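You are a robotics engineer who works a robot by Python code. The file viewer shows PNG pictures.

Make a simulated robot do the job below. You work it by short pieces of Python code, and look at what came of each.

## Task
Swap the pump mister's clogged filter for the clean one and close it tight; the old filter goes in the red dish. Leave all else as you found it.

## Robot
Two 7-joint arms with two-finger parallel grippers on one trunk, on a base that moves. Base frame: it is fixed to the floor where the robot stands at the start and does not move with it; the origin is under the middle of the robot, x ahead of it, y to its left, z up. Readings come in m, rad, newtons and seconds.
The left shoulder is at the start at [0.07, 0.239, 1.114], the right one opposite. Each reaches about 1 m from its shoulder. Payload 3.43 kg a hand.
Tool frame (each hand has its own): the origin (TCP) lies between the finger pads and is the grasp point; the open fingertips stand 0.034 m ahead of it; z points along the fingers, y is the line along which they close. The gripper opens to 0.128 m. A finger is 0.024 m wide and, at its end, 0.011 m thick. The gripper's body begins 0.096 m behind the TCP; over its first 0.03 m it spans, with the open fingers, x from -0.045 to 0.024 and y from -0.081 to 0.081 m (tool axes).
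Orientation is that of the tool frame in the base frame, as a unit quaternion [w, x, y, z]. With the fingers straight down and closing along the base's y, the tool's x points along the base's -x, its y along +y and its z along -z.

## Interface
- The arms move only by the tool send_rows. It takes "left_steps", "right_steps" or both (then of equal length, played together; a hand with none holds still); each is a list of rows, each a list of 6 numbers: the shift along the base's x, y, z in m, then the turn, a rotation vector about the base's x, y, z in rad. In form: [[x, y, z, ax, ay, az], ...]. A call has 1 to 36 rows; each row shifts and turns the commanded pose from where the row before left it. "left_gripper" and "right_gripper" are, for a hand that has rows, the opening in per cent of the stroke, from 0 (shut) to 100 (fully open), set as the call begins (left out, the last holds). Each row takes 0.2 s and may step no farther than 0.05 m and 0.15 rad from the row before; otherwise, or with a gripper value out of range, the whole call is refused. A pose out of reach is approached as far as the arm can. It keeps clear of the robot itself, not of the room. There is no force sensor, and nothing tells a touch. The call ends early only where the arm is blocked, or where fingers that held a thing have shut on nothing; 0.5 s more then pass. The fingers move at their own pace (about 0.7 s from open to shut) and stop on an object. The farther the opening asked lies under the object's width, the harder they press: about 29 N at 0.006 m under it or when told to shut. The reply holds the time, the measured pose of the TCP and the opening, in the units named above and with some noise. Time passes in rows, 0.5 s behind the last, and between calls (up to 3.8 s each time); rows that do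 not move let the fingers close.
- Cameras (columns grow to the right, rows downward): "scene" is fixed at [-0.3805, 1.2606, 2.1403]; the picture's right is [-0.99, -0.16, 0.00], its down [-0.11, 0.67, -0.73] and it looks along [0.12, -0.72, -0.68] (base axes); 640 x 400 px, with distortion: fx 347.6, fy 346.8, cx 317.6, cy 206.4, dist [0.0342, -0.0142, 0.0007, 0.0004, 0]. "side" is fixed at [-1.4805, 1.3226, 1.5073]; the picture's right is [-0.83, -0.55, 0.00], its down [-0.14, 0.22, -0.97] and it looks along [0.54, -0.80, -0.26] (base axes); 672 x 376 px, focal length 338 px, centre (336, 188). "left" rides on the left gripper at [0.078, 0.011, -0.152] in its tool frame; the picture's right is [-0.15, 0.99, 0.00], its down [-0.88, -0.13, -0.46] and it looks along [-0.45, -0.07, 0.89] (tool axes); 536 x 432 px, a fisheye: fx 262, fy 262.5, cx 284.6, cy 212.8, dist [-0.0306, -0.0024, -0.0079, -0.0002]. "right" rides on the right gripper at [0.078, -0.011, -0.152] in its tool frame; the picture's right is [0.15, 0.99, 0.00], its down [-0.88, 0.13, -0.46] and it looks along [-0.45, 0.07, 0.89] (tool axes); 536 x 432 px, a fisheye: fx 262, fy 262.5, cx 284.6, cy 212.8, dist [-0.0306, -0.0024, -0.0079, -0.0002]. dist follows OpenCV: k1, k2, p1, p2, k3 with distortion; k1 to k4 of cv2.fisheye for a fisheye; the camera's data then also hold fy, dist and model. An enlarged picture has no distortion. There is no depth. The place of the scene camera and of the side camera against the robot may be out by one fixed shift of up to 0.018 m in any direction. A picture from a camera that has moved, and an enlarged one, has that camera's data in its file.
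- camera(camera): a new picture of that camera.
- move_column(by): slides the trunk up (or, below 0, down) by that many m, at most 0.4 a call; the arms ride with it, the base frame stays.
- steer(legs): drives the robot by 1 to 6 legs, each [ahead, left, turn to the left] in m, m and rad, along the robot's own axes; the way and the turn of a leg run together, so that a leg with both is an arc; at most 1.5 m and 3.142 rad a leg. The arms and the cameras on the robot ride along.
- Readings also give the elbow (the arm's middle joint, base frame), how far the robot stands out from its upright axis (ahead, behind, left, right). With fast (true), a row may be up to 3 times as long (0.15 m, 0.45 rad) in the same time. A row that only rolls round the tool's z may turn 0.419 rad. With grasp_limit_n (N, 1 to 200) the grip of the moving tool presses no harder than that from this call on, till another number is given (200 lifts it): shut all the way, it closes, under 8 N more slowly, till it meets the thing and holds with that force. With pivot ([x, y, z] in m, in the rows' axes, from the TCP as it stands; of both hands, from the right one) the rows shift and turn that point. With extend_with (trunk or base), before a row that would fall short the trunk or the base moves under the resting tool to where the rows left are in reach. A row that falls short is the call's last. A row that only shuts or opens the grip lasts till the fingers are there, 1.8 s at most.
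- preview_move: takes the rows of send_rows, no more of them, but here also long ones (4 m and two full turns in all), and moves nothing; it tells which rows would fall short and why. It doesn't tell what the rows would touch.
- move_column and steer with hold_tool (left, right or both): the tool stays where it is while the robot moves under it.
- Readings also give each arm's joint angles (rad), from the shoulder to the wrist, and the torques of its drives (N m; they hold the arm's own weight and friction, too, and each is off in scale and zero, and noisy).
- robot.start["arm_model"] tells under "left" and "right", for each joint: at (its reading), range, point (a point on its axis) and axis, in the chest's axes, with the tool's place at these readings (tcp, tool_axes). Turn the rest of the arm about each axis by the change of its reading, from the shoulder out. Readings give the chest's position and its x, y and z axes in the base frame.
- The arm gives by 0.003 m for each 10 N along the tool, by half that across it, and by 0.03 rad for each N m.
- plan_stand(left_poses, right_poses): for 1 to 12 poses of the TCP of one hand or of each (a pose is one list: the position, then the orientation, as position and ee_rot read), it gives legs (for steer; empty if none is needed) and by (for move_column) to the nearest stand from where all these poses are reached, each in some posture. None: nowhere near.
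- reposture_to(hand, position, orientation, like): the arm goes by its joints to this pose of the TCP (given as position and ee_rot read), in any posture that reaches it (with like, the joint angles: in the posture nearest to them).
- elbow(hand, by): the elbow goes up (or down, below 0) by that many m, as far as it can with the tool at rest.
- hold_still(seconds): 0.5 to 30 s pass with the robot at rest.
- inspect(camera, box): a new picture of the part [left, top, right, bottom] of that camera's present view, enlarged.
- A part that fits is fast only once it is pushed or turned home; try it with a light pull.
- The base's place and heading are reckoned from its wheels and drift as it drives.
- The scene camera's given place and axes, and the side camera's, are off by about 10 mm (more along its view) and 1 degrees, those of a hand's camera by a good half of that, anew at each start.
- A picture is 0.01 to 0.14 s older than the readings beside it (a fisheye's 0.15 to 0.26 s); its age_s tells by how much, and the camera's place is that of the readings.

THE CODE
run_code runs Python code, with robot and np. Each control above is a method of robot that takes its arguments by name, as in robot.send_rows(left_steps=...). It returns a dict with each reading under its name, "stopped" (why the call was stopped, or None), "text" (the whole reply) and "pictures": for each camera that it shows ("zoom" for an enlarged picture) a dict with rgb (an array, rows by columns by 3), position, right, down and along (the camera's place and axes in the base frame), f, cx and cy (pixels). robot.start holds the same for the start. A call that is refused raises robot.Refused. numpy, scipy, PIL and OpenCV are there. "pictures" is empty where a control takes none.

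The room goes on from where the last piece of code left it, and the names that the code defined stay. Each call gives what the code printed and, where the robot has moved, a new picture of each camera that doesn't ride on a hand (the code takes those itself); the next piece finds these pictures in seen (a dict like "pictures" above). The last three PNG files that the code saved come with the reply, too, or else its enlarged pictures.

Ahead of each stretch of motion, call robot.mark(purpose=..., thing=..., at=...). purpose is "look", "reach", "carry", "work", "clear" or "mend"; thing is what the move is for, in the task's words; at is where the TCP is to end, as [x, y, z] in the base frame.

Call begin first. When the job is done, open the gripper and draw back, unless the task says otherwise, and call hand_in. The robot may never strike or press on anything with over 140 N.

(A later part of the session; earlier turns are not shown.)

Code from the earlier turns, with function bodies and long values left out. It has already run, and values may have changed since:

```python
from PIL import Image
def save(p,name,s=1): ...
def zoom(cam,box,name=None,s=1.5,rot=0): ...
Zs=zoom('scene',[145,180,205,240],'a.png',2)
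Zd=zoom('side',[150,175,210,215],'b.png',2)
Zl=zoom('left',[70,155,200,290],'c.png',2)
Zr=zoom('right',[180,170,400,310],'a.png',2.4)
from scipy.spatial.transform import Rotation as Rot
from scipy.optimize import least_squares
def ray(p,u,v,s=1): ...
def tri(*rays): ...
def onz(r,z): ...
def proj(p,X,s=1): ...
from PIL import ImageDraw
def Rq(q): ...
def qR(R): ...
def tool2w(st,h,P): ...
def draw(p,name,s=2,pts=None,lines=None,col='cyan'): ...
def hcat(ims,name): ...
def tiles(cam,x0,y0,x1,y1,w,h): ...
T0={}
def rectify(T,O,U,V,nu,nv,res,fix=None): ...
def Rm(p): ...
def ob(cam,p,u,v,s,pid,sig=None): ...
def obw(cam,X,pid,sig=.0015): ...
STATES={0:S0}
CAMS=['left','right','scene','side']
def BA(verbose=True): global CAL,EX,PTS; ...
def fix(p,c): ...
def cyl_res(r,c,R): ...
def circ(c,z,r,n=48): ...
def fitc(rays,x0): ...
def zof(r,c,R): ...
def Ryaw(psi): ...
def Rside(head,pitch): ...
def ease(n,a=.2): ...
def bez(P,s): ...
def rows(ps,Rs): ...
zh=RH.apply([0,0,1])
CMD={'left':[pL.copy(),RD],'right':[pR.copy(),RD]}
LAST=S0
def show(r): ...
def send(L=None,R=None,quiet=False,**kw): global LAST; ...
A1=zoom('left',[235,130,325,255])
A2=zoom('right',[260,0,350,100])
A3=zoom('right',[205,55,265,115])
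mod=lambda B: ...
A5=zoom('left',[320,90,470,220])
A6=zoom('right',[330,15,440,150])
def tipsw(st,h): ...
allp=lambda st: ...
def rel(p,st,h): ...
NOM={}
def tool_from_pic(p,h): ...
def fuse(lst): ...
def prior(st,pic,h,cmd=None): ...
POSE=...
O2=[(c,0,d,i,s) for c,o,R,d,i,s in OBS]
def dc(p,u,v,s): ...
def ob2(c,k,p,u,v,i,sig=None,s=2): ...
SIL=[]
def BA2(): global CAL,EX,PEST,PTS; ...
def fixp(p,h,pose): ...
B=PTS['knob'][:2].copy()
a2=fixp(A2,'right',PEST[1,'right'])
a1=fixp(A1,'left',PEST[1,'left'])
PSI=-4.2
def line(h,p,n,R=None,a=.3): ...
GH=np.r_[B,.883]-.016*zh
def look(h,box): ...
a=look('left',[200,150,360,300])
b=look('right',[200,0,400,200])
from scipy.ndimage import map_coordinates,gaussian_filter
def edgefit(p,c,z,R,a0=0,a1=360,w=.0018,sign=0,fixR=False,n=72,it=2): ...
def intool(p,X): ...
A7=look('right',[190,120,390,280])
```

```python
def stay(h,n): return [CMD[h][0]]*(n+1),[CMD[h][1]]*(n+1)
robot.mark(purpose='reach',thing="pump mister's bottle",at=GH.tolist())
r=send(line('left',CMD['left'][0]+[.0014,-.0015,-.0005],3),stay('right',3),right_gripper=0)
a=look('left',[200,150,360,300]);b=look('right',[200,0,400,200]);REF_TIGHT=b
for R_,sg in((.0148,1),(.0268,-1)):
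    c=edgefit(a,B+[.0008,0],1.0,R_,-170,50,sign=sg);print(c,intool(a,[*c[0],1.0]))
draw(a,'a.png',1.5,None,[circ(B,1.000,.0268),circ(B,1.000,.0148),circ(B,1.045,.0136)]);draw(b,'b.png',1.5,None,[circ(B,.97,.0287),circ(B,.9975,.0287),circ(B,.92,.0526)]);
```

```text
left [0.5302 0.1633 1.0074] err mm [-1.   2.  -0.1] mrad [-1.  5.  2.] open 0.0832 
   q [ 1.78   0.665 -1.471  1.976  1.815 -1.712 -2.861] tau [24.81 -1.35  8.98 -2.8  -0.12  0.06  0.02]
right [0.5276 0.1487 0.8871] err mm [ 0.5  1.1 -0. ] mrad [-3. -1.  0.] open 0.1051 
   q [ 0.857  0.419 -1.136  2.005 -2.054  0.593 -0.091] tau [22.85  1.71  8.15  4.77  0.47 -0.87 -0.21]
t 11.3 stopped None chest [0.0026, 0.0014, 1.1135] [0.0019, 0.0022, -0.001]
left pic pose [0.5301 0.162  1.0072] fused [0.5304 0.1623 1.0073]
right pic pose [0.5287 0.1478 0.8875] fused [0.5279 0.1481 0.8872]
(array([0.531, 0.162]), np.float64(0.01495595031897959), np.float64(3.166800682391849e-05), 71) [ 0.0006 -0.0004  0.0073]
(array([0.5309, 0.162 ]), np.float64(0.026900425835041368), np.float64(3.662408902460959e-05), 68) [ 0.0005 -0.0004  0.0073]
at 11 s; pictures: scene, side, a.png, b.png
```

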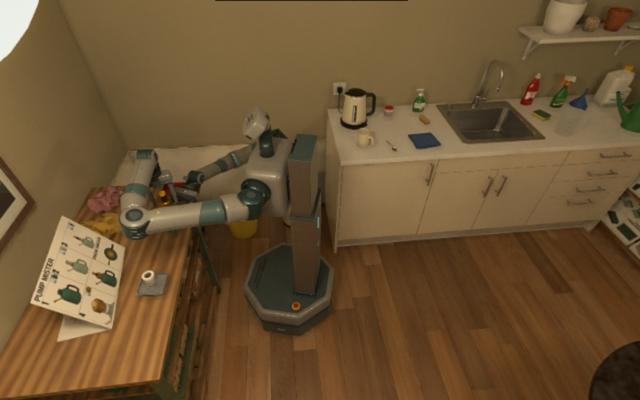

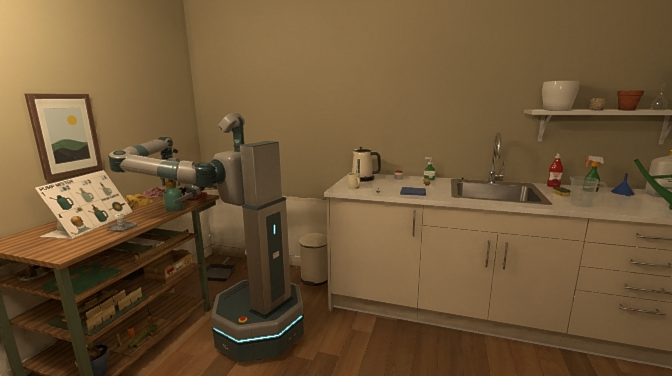

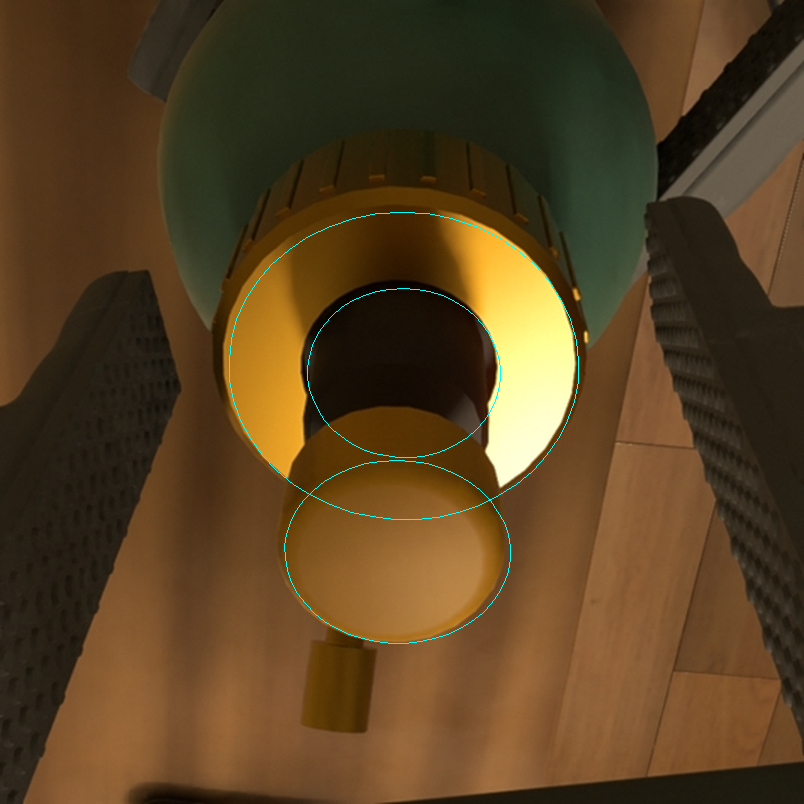

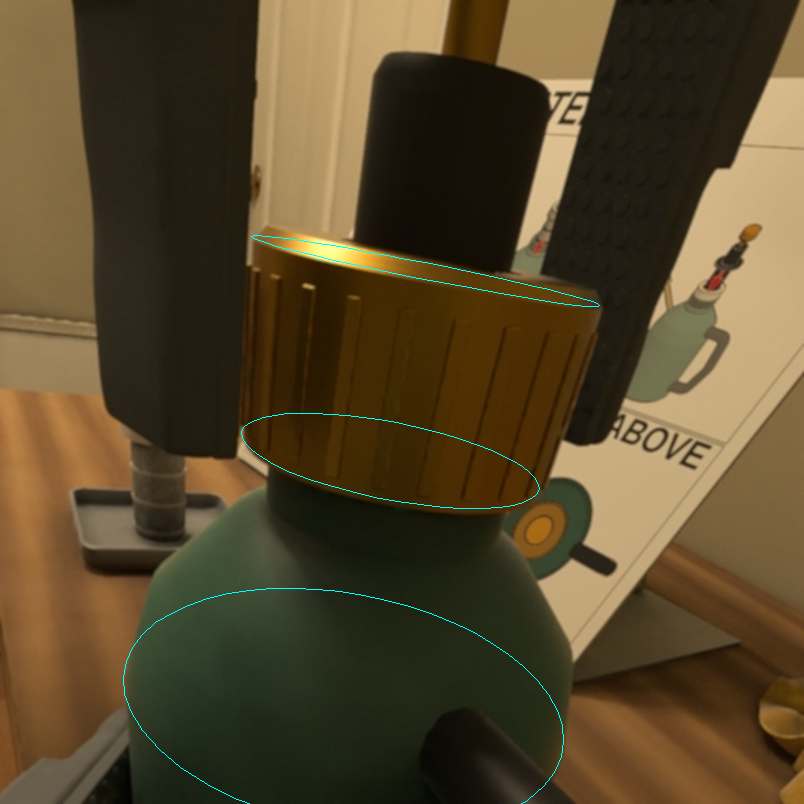

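```python
def turn(dpsi,dz,n=None,a=.15,dxy=(0,0)):
    global PSI
    n=n or int(np.ceil(abs(dpsi)/(1-a)/.148));s=ease(n,a);p0=CMD['left'][0]
    out=[p0+np.array([*dxy,dz])*t for t in s],[Ryaw(PSI+dpsi*t) for t in s];PSI+=dpsi;return out
robot.mark(purpose='reach',thing="pump mister's collar",at=CMD['left'][0].tolist())
r=send(stay('left',1),left_gripper=0)
robot.mark(purpose='work',thing="pump mister's collar",at=(CMD['left'][0]+[0,0,.004]).tolist())
r=send(turn(1.5,.001))
a=look('left',[200,150,360,300]);b=look('right',[200,0,400,200])
draw(a,'a.png',1.5,None,[circ(B,1.001,.0268),circ(B,1.001,.0148),circ(B,1.045,.0136)]);draw(b,'b.png',2,None,[circ(B,.97,.0287),circ(B,.9975,.0287),circ(B,.92,.0526)]);
```

```text
left [0.53   0.1632 1.0072] err mm [-1.2  1.9 -0.3] mrad [-3. -1.  2.] open 0.0567 
   q [ 1.78   0.667 -1.47   1.979  1.812 -1.712 -2.859] tau [25.21 -0.17  8.85 -3.63 -0.19 -0.04  0.04]
right [0.5277 0.1489 0.8871] err mm [ 0.6  1.3 -0. ] mrad [-2. -3. -3.] open 0.1051 
   q [ 0.857  0.417 -1.136  2.004 -2.053  0.592 -0.093] tau [22.32  1.65  8.01  5.26  0.38 -0.71 -0.12]
t 12.3 stopped None chest [0.0025, 0.0013, 1.1135] [0.0019, 0.0022, -0.001]
left [0.5313 0.1634 1.0073] err mm [ 0.1  2.1 -1.2] mrad [ 2. -2. -0.] open 0.0567 
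   q [ 1.881  0.667 -1.602  1.979  1.854 -1.621 -1.382] tau [26.51 -1.8  10.   -3.08  0.26  0.61  0.15]
right [0.5277 0.1487 0.8872] err mm [0.6 1.1 0.1] mrad [-2. -2.  1.] open 0.1051 
   q [ 0.859  0.419 -1.136  2.005 -2.049  0.592 -0.094] tau [22.22  1.42  7.72  5.57  0.55 -0.73 -0.14]
t 15.1 stopped None chest [0.0052, 0.0004, 1.1131] [0.0019, 0.0022, -0.001]
left pic pose [0.5308 0.1629 1.0089] fused [0.5311 0.1626 1.0082]
right pic pose [0.5266 0.1469 0.8881] fused [0.5272 0.1477 0.8875]
at 15 s; pictures: scene, side, a.png, b.png
```

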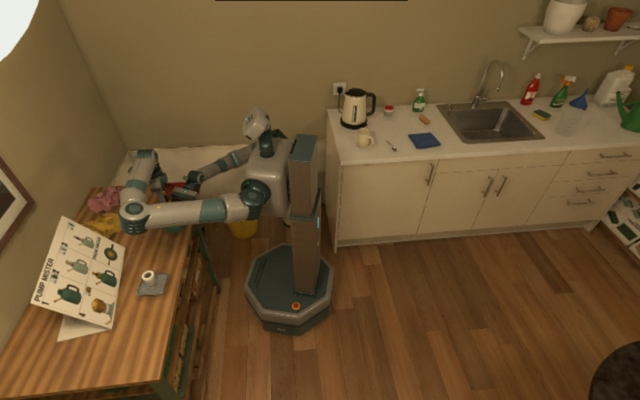

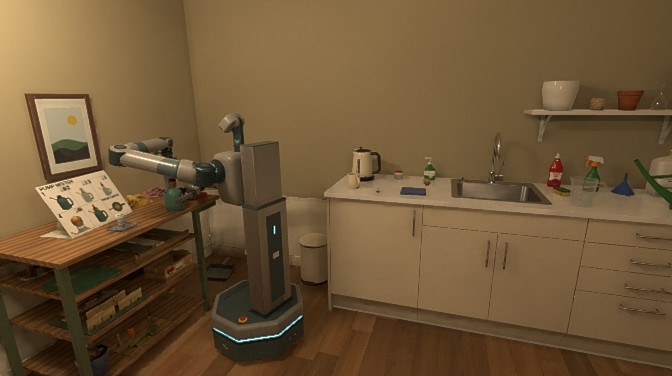

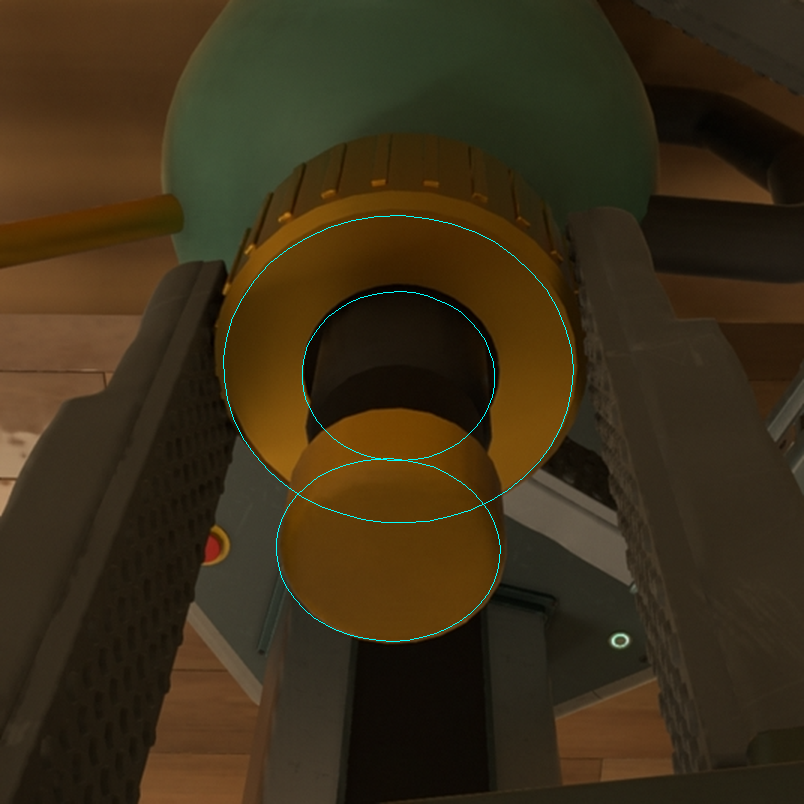

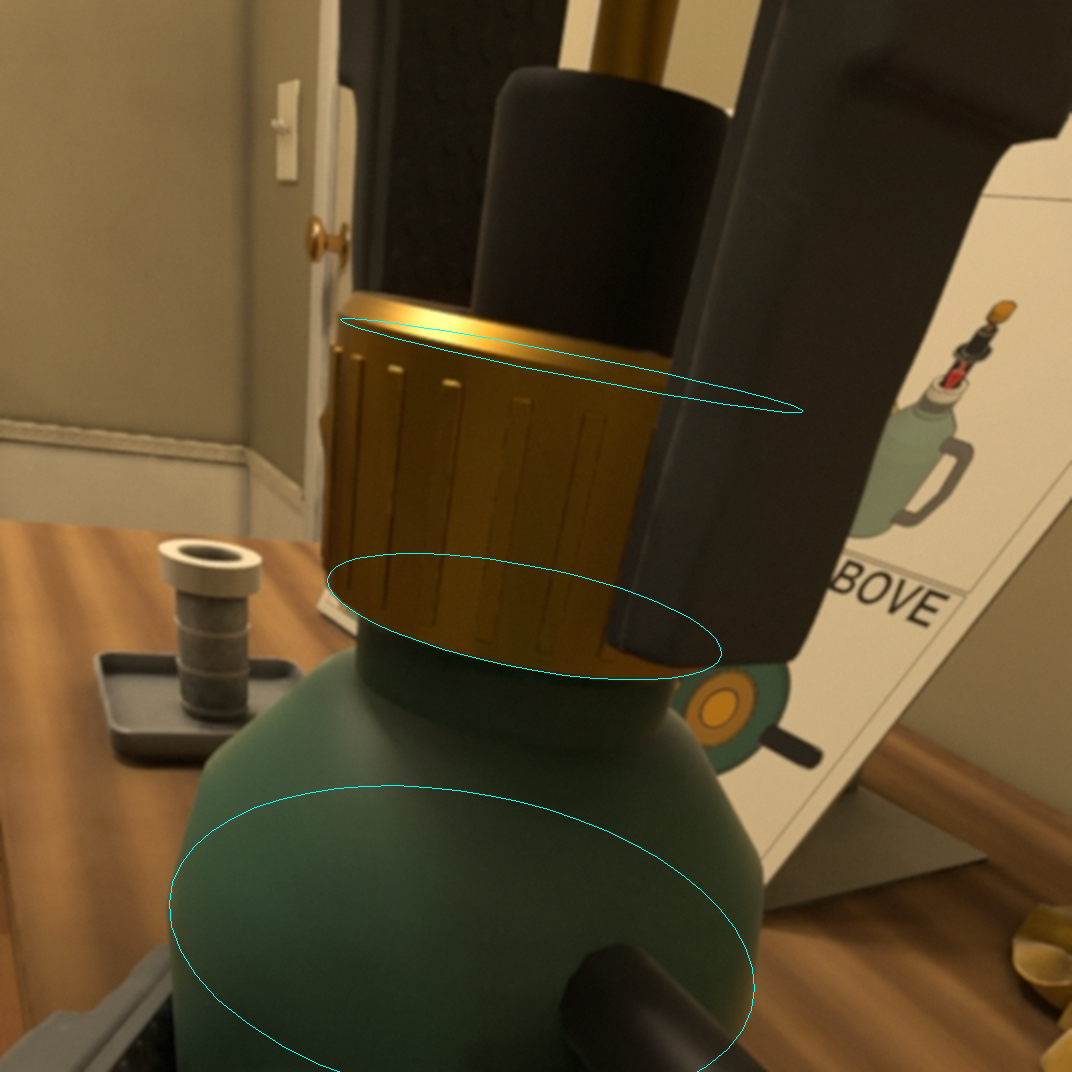

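```python
RP=(np.array([.5275,.1480,.8873]),REF_TIGHT['pose'][1])
def rlook(box=[200,0,400,200]):
    q=fixp(zoom('right',box),'right',RP);q['pose']=RP;return q
def sideview(p,z0=.95,z1=1.03,w=.05,res=.0001,c=None):
    c=B if c is None else c
    p=fixp(p,'right',RP);d=np.r_[c,0]-np.r_[p['position'][:2],0];d/=np.linalg.norm(d);u=np.array([d[1],-d[0],0])
    im=rectify([p],np.r_[c,z1]-u*w,u,[0,0,-1],int(2*w/res),int((z1-z0)/res),res)
    im=Image.fromarray((255*(im/255.)**.6).astype(np.uint8));dr=ImageDraw.Draw(im)
    for z in np.arange(z0,z1,.005): v=(z1-z)/res;dr.line([0,v,15,v],fill='cyan');dr.text((18,v-5),'%.3f'%z,fill='cyan');dr.line([w/res-4,v,w/res+4,v],fill='cyan');dr.line([w/res,v-4,w/res,v+4],fill='cyan')
    return im
b1=b
pth=turn(4.1,.0027);pv=robot.preview_move(left_steps=rows(*pth));print(pv['text'])
if 'every row' in pv['text']:
    r=send(pth)
    b=rlook();hcat([sideview(x,w=.033) for x in(REF_TIGHT,b1,b)],'b.png')
    a=look('left',[200,150,360,300]);draw(a,'a.png',1.5,None,[circ(B,1.004,.0268),circ(B,1.004,.0148),circ(B,1.045,.0136)])
else: PSI-=4.1
```

```text
every row is in reach
left [0.5291 0.1633 1.0105] err mm [-2.1  2.  -0.7] mrad [ 0.  0. -3.] open 0.0567 
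   q [ 2.231  0.59  -2.073  1.976  2.039 -1.288  2.578] tau [25.89 -2.08  8.38 -6.22 -0.16 -0.07  0.09]
right [0.5279 0.1488 0.8871] err mm [ 0.8  1.2 -0. ] mrad [-3. -1.  0.] open 0.1051 
   q [ 0.86   0.419 -1.136  2.004 -2.049  0.593 -0.093] tau [20.51  2.46  6.62  4.48  0.63 -0.24 -0.07]
t 22.3 stopped None chest [0.0048, -0.0, 1.1129] [0.0019, 0.0022, -0.001]
left pic pose [0.5298 0.1617 1.0096] fused [0.5299 0.1622 1.0104]
at 22 s; pictures: scene, side, b.png, a.png
```

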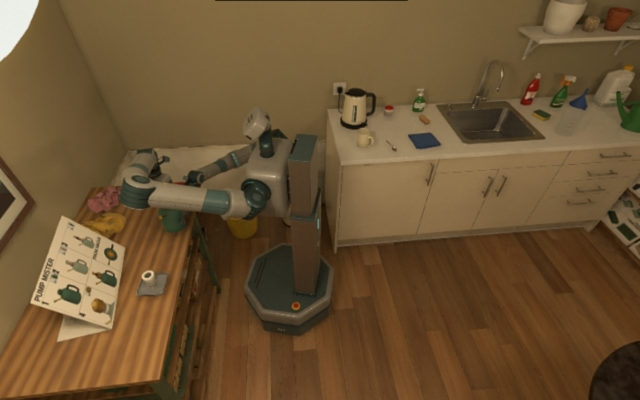

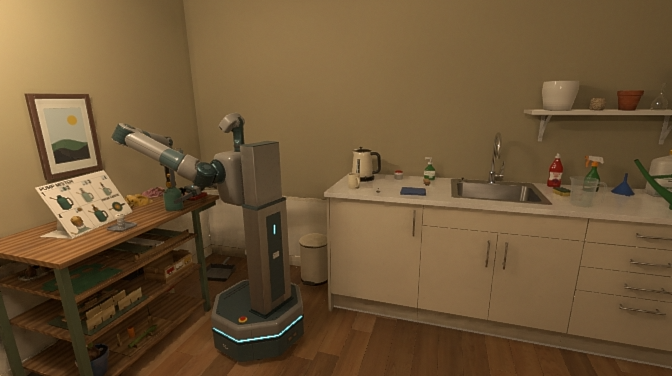

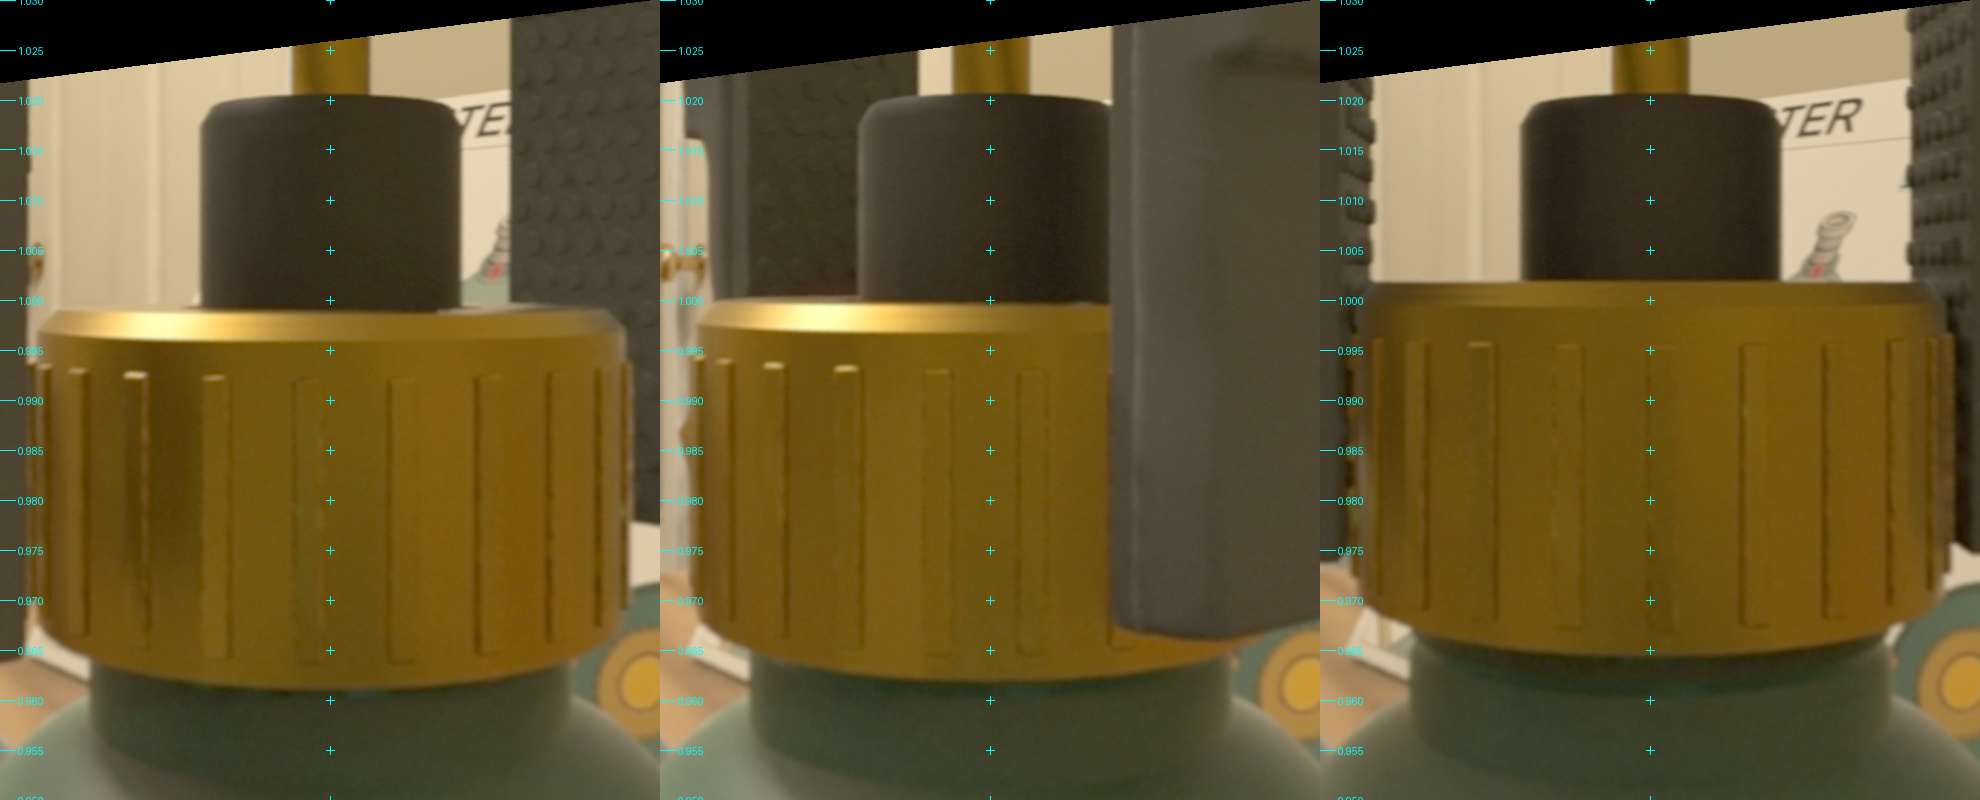

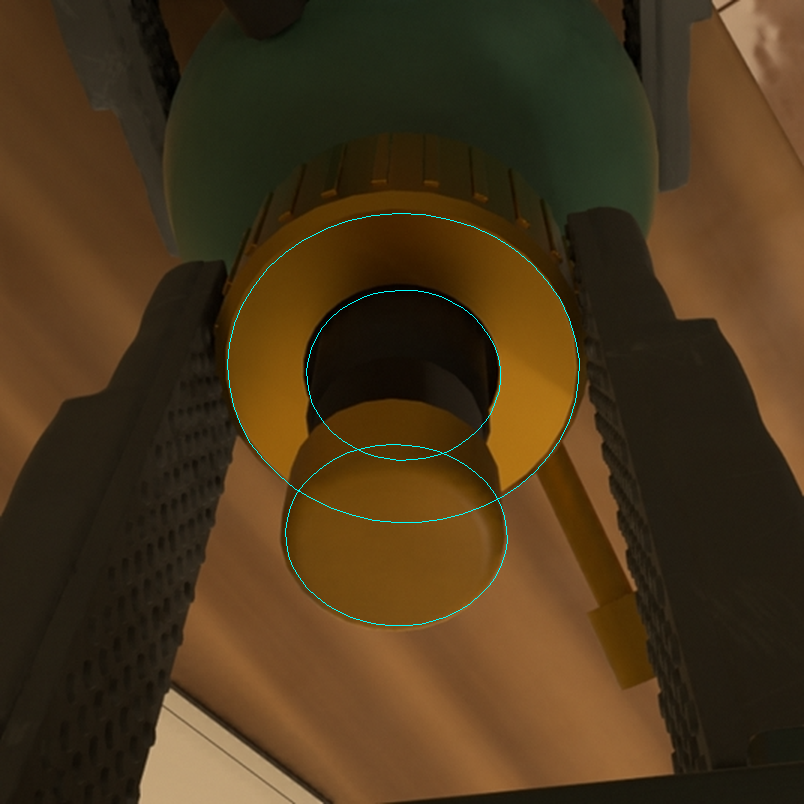

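```python
def roll(dpsi,lead=0):
    p,R=turn(dpsi,0,n=int(np.ceil(abs(dpsi)/.82/.41)),a=.18);return [p[0]]*lead+p,[R[0]]*lead+R
robot.mark(purpose='reach',thing="pump mister's collar",at=CMD['left'][0].tolist())
r=send(stay('left',1),left_gripper=58,quiet=True)
pth=roll(-5.5);pv=robot.preview_move(left_steps=rows(*pth));print(pv['text'])
assert 'every row' in pv['text']
r=send(pth)
a=look('left',[200,150,360,300]);b2=rlook()
def arc(): 
    x=np.degrees(PSI)+180;return x-110,x+110
for R_,sg in((.0148,1),(.0268,0)):
    c=edgefit(a,B+[.0005,0],1.0022,R_,*arc(),sign=sg);print(c,intool(a,[*c[0],1.0022]))
draw(a,'a.png',1.5,None,[circ(c[0],1.0022,.0268),circ(c[0],1.0022,.0148)]);
```

```text
every row is in reach
left [0.5297 0.163  1.0131] err mm [-1.5  1.7  1.9] mrad [ 0.  4. -2.] open 0.0745 
   q [ 1.784  0.663 -1.464  1.97   1.82  -1.721 -2.763] tau [24.81 -1.26  9.35 -3.05 -0.06  0.03  0.08]
right [0.5277 0.1488 0.8871] err mm [ 0.6  1.2 -0. ] mrad [-3. -1.  0.] open 0.1051 
   q [ 0.859  0.419 -1.136  2.004 -2.049  0.592 -0.094] tau [21.48  2.67  6.28  4.05  0.38  0.02  0.02]
t 26.8 stopped None chest [0.0045, 0.0006, 1.1123] [0.0019, 0.0022, -0.001]
left pic pose [0.5307 0.1618 1.0123] fused [0.5305 0.1621 1.0123]
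(array([0.5303, 0.1626]), np.float64(0.015057111943777637), np.float64(3.472545792936304e-05), 70) [-0.0005 -0.0002  0.0101]
(array([0.5302, 0.1627]), np.float64(0.02712330912046289), np.float64(3.450431847857108e-05), 72) [-0.0006 -0.0002  0.0101]
at 27 s; pictures: scene, side, a.png
```

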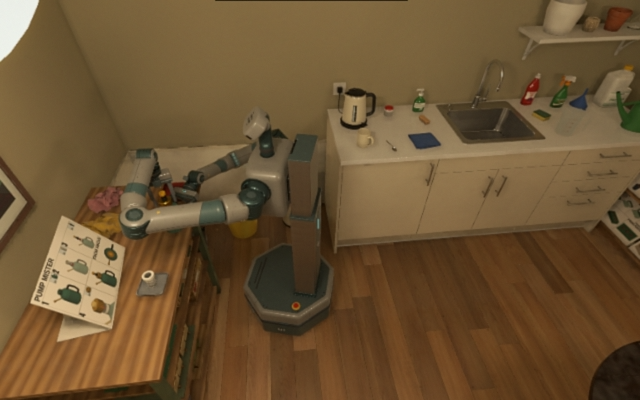

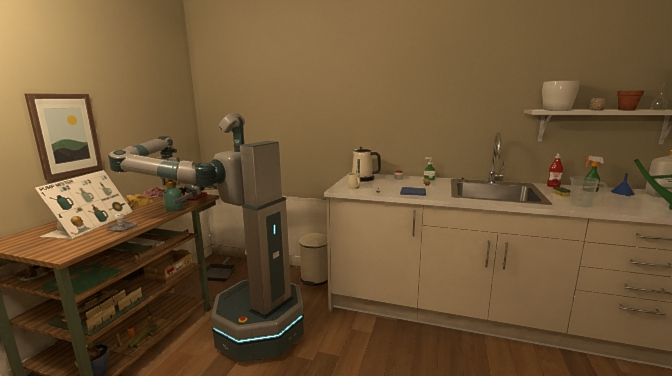

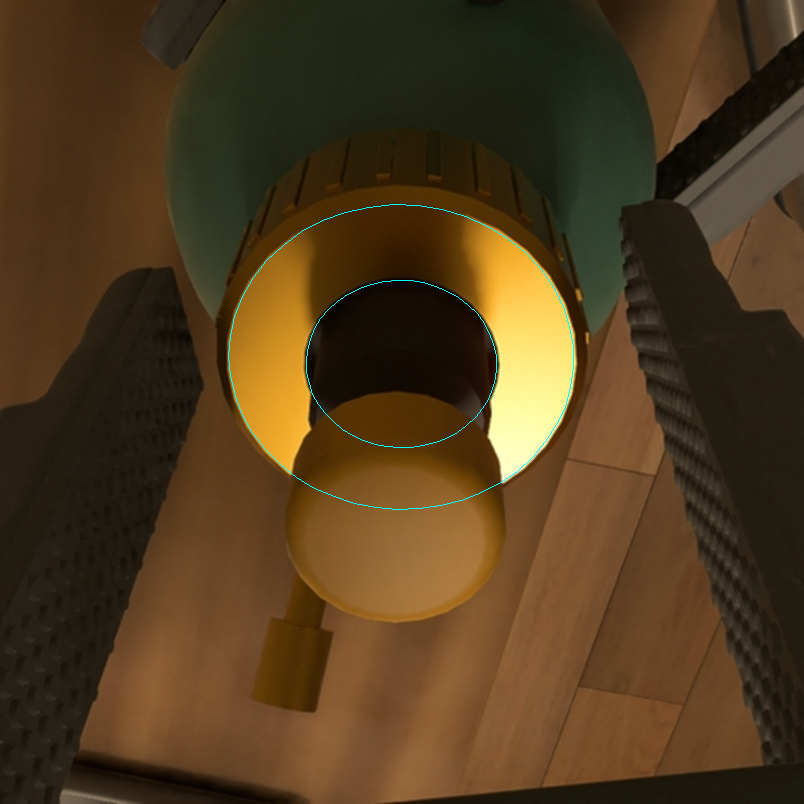

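```python
r=send(stay('left',1),left_gripper=0,quiet=True)
robot.mark(purpose='work',thing="pump mister's collar",at=(CMD['left'][0]+[0,0,.0024]).tolist())
r=send(turn(2.5,.0024))
b3=rlook();hcat([sideview(x,w=.033) for x in(b2,b3)],'b.png')
```

```text
left [0.5309 0.1641 1.0145] err mm [-0.3  2.8  0.9] mrad [ 3. -3.  1.] open 0.0583 
   q [ 1.965  0.66  -1.705  1.974  1.894 -1.557 -0.309] tau [24.73 -2.31  9.62 -3.92  0.17  0.87  0.16]
right [0.5278 0.1486 0.8872] err mm [0.7 1.  0.1] mrad [ 2. -1.  1.] open 0.1051 
   q [ 0.857  0.421 -1.138  2.002 -2.04   0.585 -0.101] tau [20.5   2.29  6.59  4.73  0.39  0.   -0.09]
t 32.1 stopped None chest [0.0039, 0.0008, 1.1135] [0.0019, 0.0022, -0.001]
at 32 s; pictures: scene, side, b.png
```

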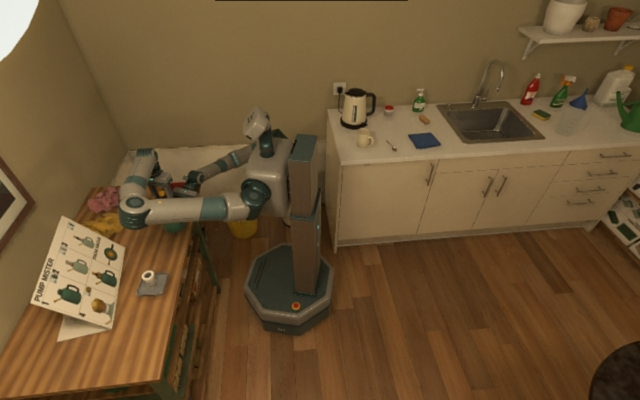

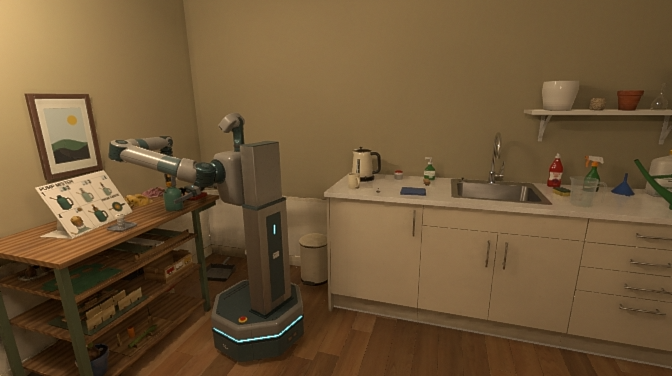

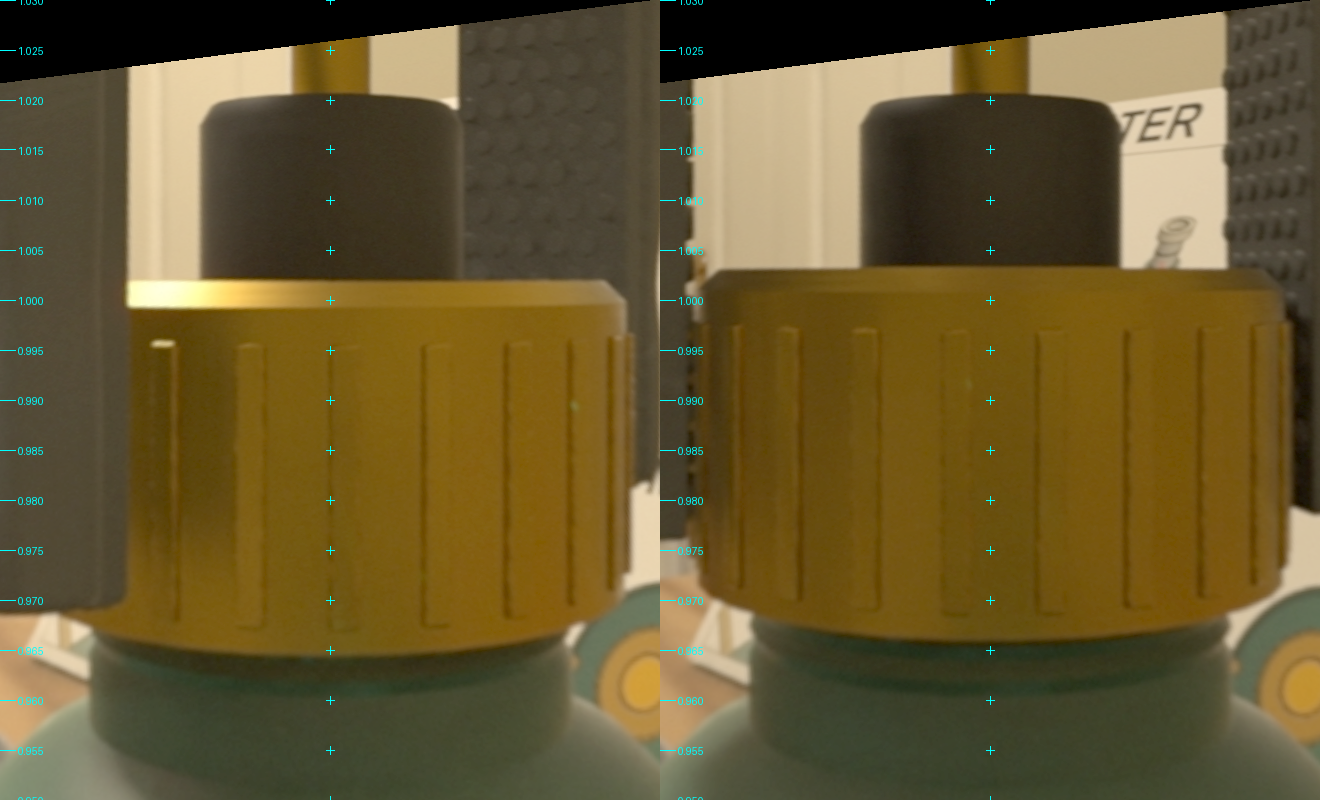

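```python
robot.mark(purpose='work',thing="pump mister's collar",at=(CMD['left'][0]+[0,0,.0018]).tolist())
pth=turn(3.2,.0018);pv=robot.preview_move(left_steps=rows(*pth));print(pv['text']);assert 'every row' in pv['text']
r=send(pth);print(PSI)
b4=rlook();hcat([sideview(x,w=.033) for x in(b3,b4)],'b.png')
```

```text
every row is in reach
left [0.5305 0.1617 1.0158] err mm [-0.7  0.4  0.4] mrad [-1.  4. -7.] open 0.0583 
   q [ 2.264  0.574 -2.115  1.97   2.068 -1.264  2.754] tau [25.4  -2.36  8.49 -6.24 -0.09 -0.13  0.15]
right [0.5279 0.1488 0.8871] err mm [ 0.8  1.2 -0. ] mrad [-1. -1.  2.] open 0.1051 
   q [ 0.859  0.419 -1.136  2.002 -2.047  0.59  -0.096] tau [20.64  2.69  6.79  4.24  0.26  0.09  0.02]
t 37.6 stopped None chest [0.0043, 0.0003, 1.1133] [0.0019, 0.0022, -0.001]
1.5999999999999996
at 38 s; pictures: scene, side, b.png
```

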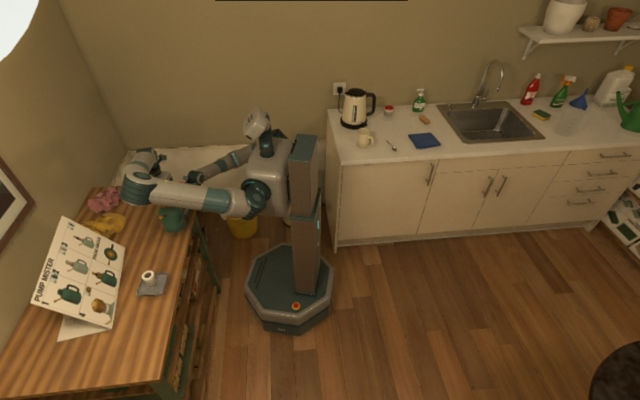

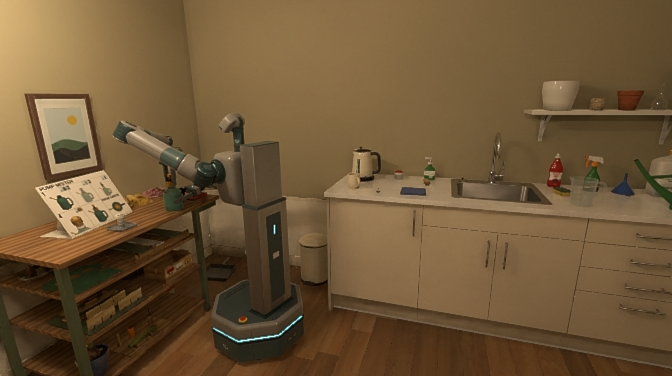

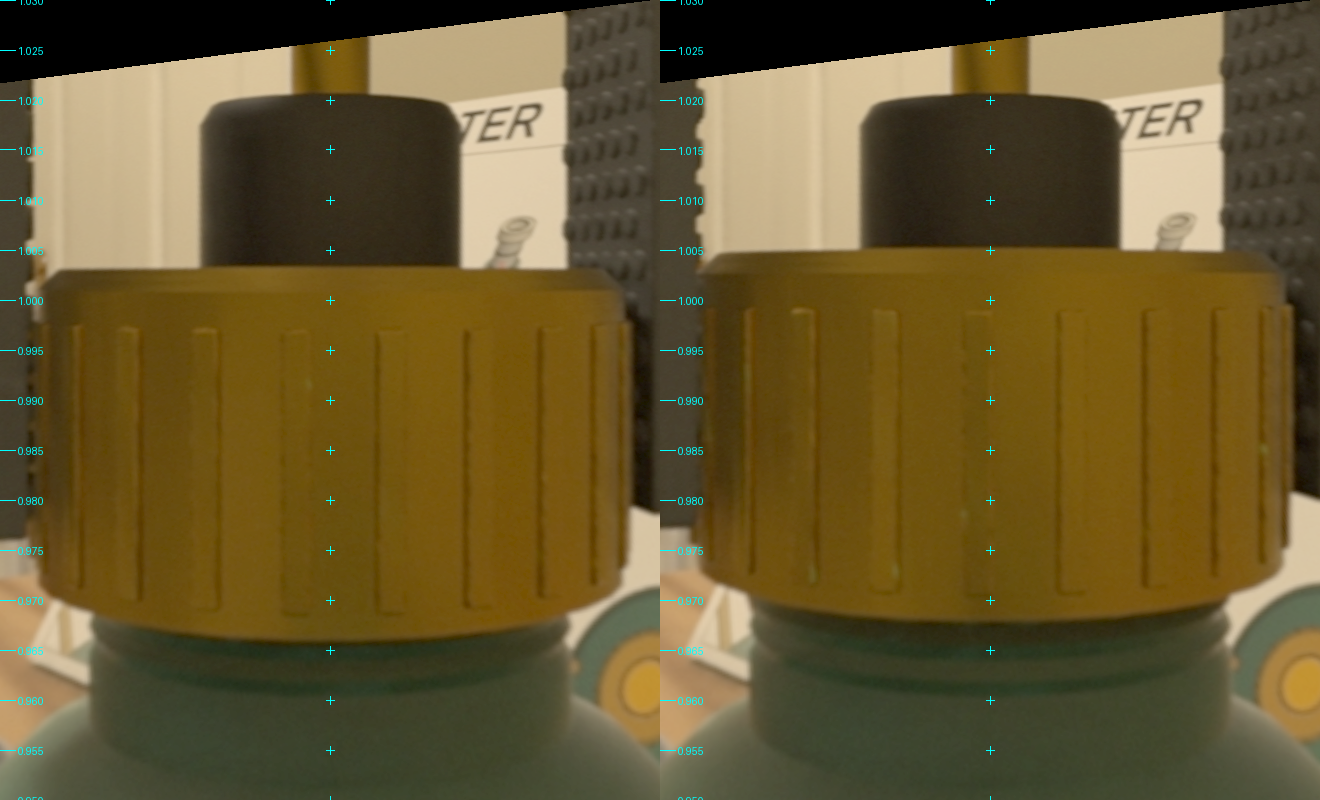

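```python
robot.mark(purpose='reach',thing="pump mister's collar",at=CMD['left'][0].tolist())
r=send(stay('left',1),left_gripper=58,quiet=True)
pth=roll(-4.8);pth[0].append(pth[0][-1]+[0,0,-.0015]);pth[1].append(pth[1][-1])
r=send(pth)
a=look('left',[200,150,360,300]);b5=rlook()
for R_,sg in((.0148,1),(.0268,0)):
    c=edgefit(a,B+[.0005,0],1.0052,R_,*arc(),sign=sg);print(c,intool(a,[*c[0],1.0052]))
draw(a,'a.png',1.5,None,[circ(c[0],1.0052,.0268),circ(c[0],1.0052,.0148)]);
if np.linalg.norm(intool(a,[*c[0],1.0052])[:2])<.0016:
    r=send(stay('left',1),left_gripper=0,quiet=True)
    robot.mark(purpose='work',thing="pump mister's collar",at=(CMD['left'][0]+[0,0,.0026]).tolist())
    r=send(turn(1.8,.0026));print(PSI)
    b6=rlook();hcat([sideview(x,w=.033) for x in(b4,b5,b6)],'b.png')
```

```text
left [0.5309 0.162  1.0156] err mm [-0.3  0.7  1.7] mrad [4. 6. 0.] open 0.0742 
   q [ 1.843  0.663 -1.538  1.967  1.848 -1.674 -1.878] tau [24.75 -0.33  8.77 -2.83 -0.02  0.09  0.03]
right [0.5277 0.1488 0.8871] err mm [ 0.6  1.2 -0. ] mrad [-1. -1.  2.] open 0.1051 
   q [ 0.859  0.419 -1.136  2.004 -2.049  0.59  -0.094] tau [20.4   2.73  6.97  3.86  0.55 -0.08 -0.12]
t 41.7 stopped None chest [0.0042, 0.0004, 1.1132] [0.0019, 0.0022, -0.001]
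left pic pose [0.5304 0.1605 1.0147] fused [0.5308 0.1613 1.0148]
(array([0.531 , 0.1621]), np.float64(0.01493695186985753), np.float64(3.334396245515542e-05), 71) [ 0.0002 -0.0008  0.0096]
(array([0.531 , 0.1622]), np.float64(0.02686648526875935), np.float64(3.978729303101558e-05), 70) [ 0.0002 -0.0009  0.0096]
left [0.5299 0.1632 1.016 ] err mm [-1.3  1.9 -0.5] mrad [1. 4. 3.] open 0.0579 
   q [ 1.977  0.658 -1.716  1.969  1.908 -1.55  -0.115] tau [26.26 -2.43 10.34 -4.56  0.03  0.57  0.16]
right [0.5279 0.1484 0.8872] err mm [0.8 0.8 0.1] mrad [ 0. -1. -1.] open 0.1051 
   q [ 0.857  0.421 -1.136  2.004 -2.046  0.586 -0.098] tau [20.69  2.53  6.54  4.45  0.37  0.03 -0.08]
t 46.2 stopped None chest [0.0042, 0.0006, 1.1132] [0.0019, 0.0022, -0.001]
-1.4000000000000001
at 46 s; pictures: scene, side, a.png, b.png
```

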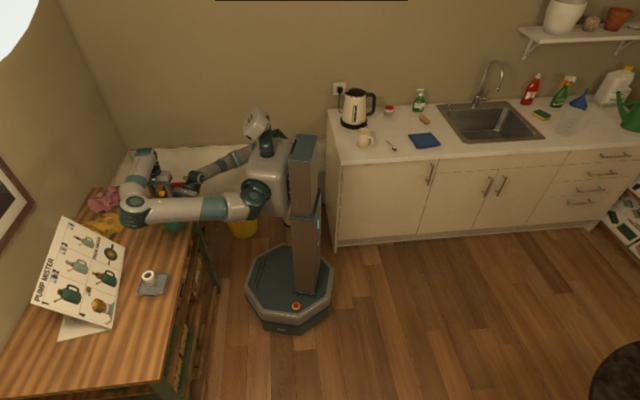

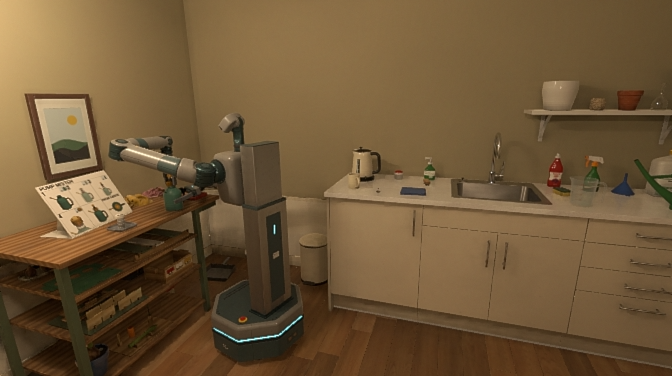

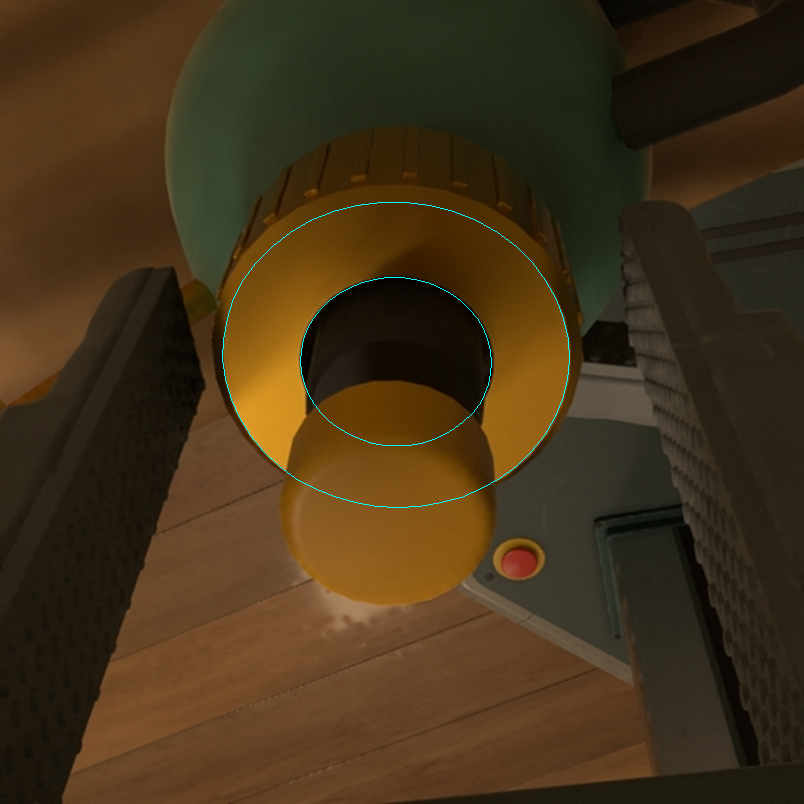

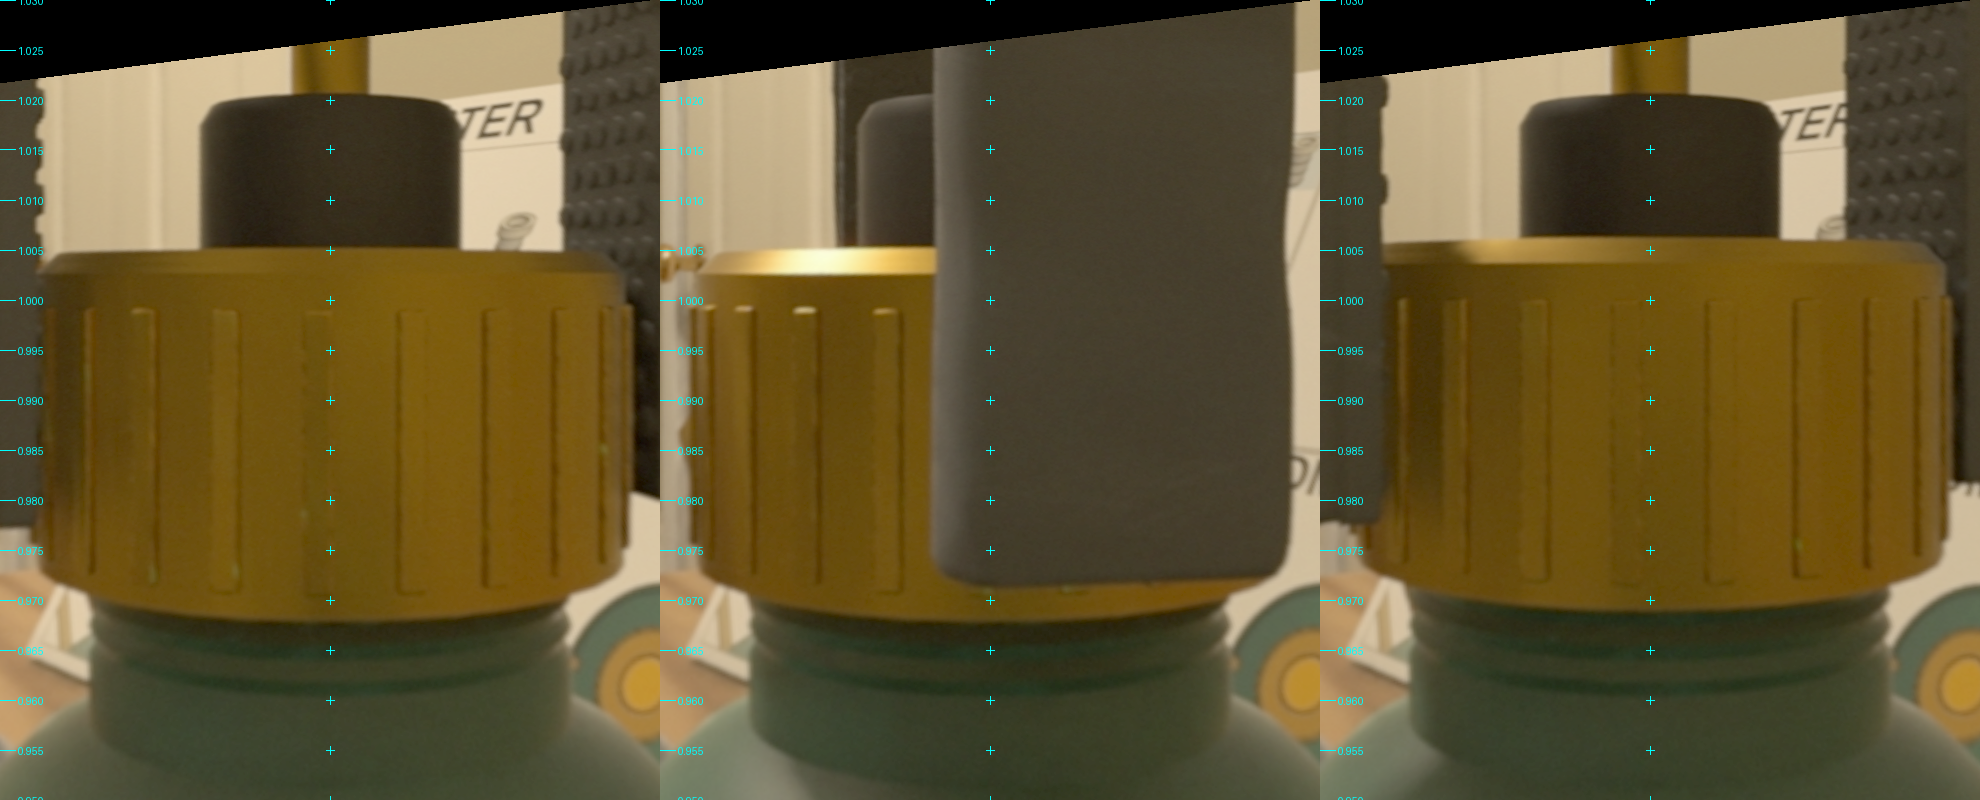

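```python
robot.mark(purpose='work',thing="pump mister's collar",at=(CMD['left'][0]+[0,0,.0018]).tolist())
pth=turn(3.1,.0018);pv=robot.preview_move(left_steps=rows(*pth));print(pv['text']);assert 'every row' in pv['text']
r=send(pth);print(PSI)
b7=rlook();hcat([sideview(x,w=.033) for x in(b6,b7)],'b.png')
```

```text
every row is in reach
left [0.5296 0.1622 1.0171] err mm [-1.6  0.9 -1.2] mrad [ 0. -3. -2.] open 0.0579 
   q [ 2.279  0.571 -2.126  1.97   2.075 -1.258  2.85 ] tau [26.73 -1.5   9.08 -6.8  -0.23  0.07  0.17]
right [0.5276 0.149  0.8879] err mm [0.5 1.4 0.8] mrad [-3. -1.  0.] open 0.1051 
   q [ 0.859  0.419 -1.136  2.004 -2.047  0.592 -0.094] tau [20.37  2.71  6.61  4.1   0.32  0.14  0.01]
t 51.5 stopped None chest [0.0042, -0.0004, 1.1133] [0.0019, 0.0022, -0.001]
1.7
at 51 s; pictures: scene, side, b.png
```

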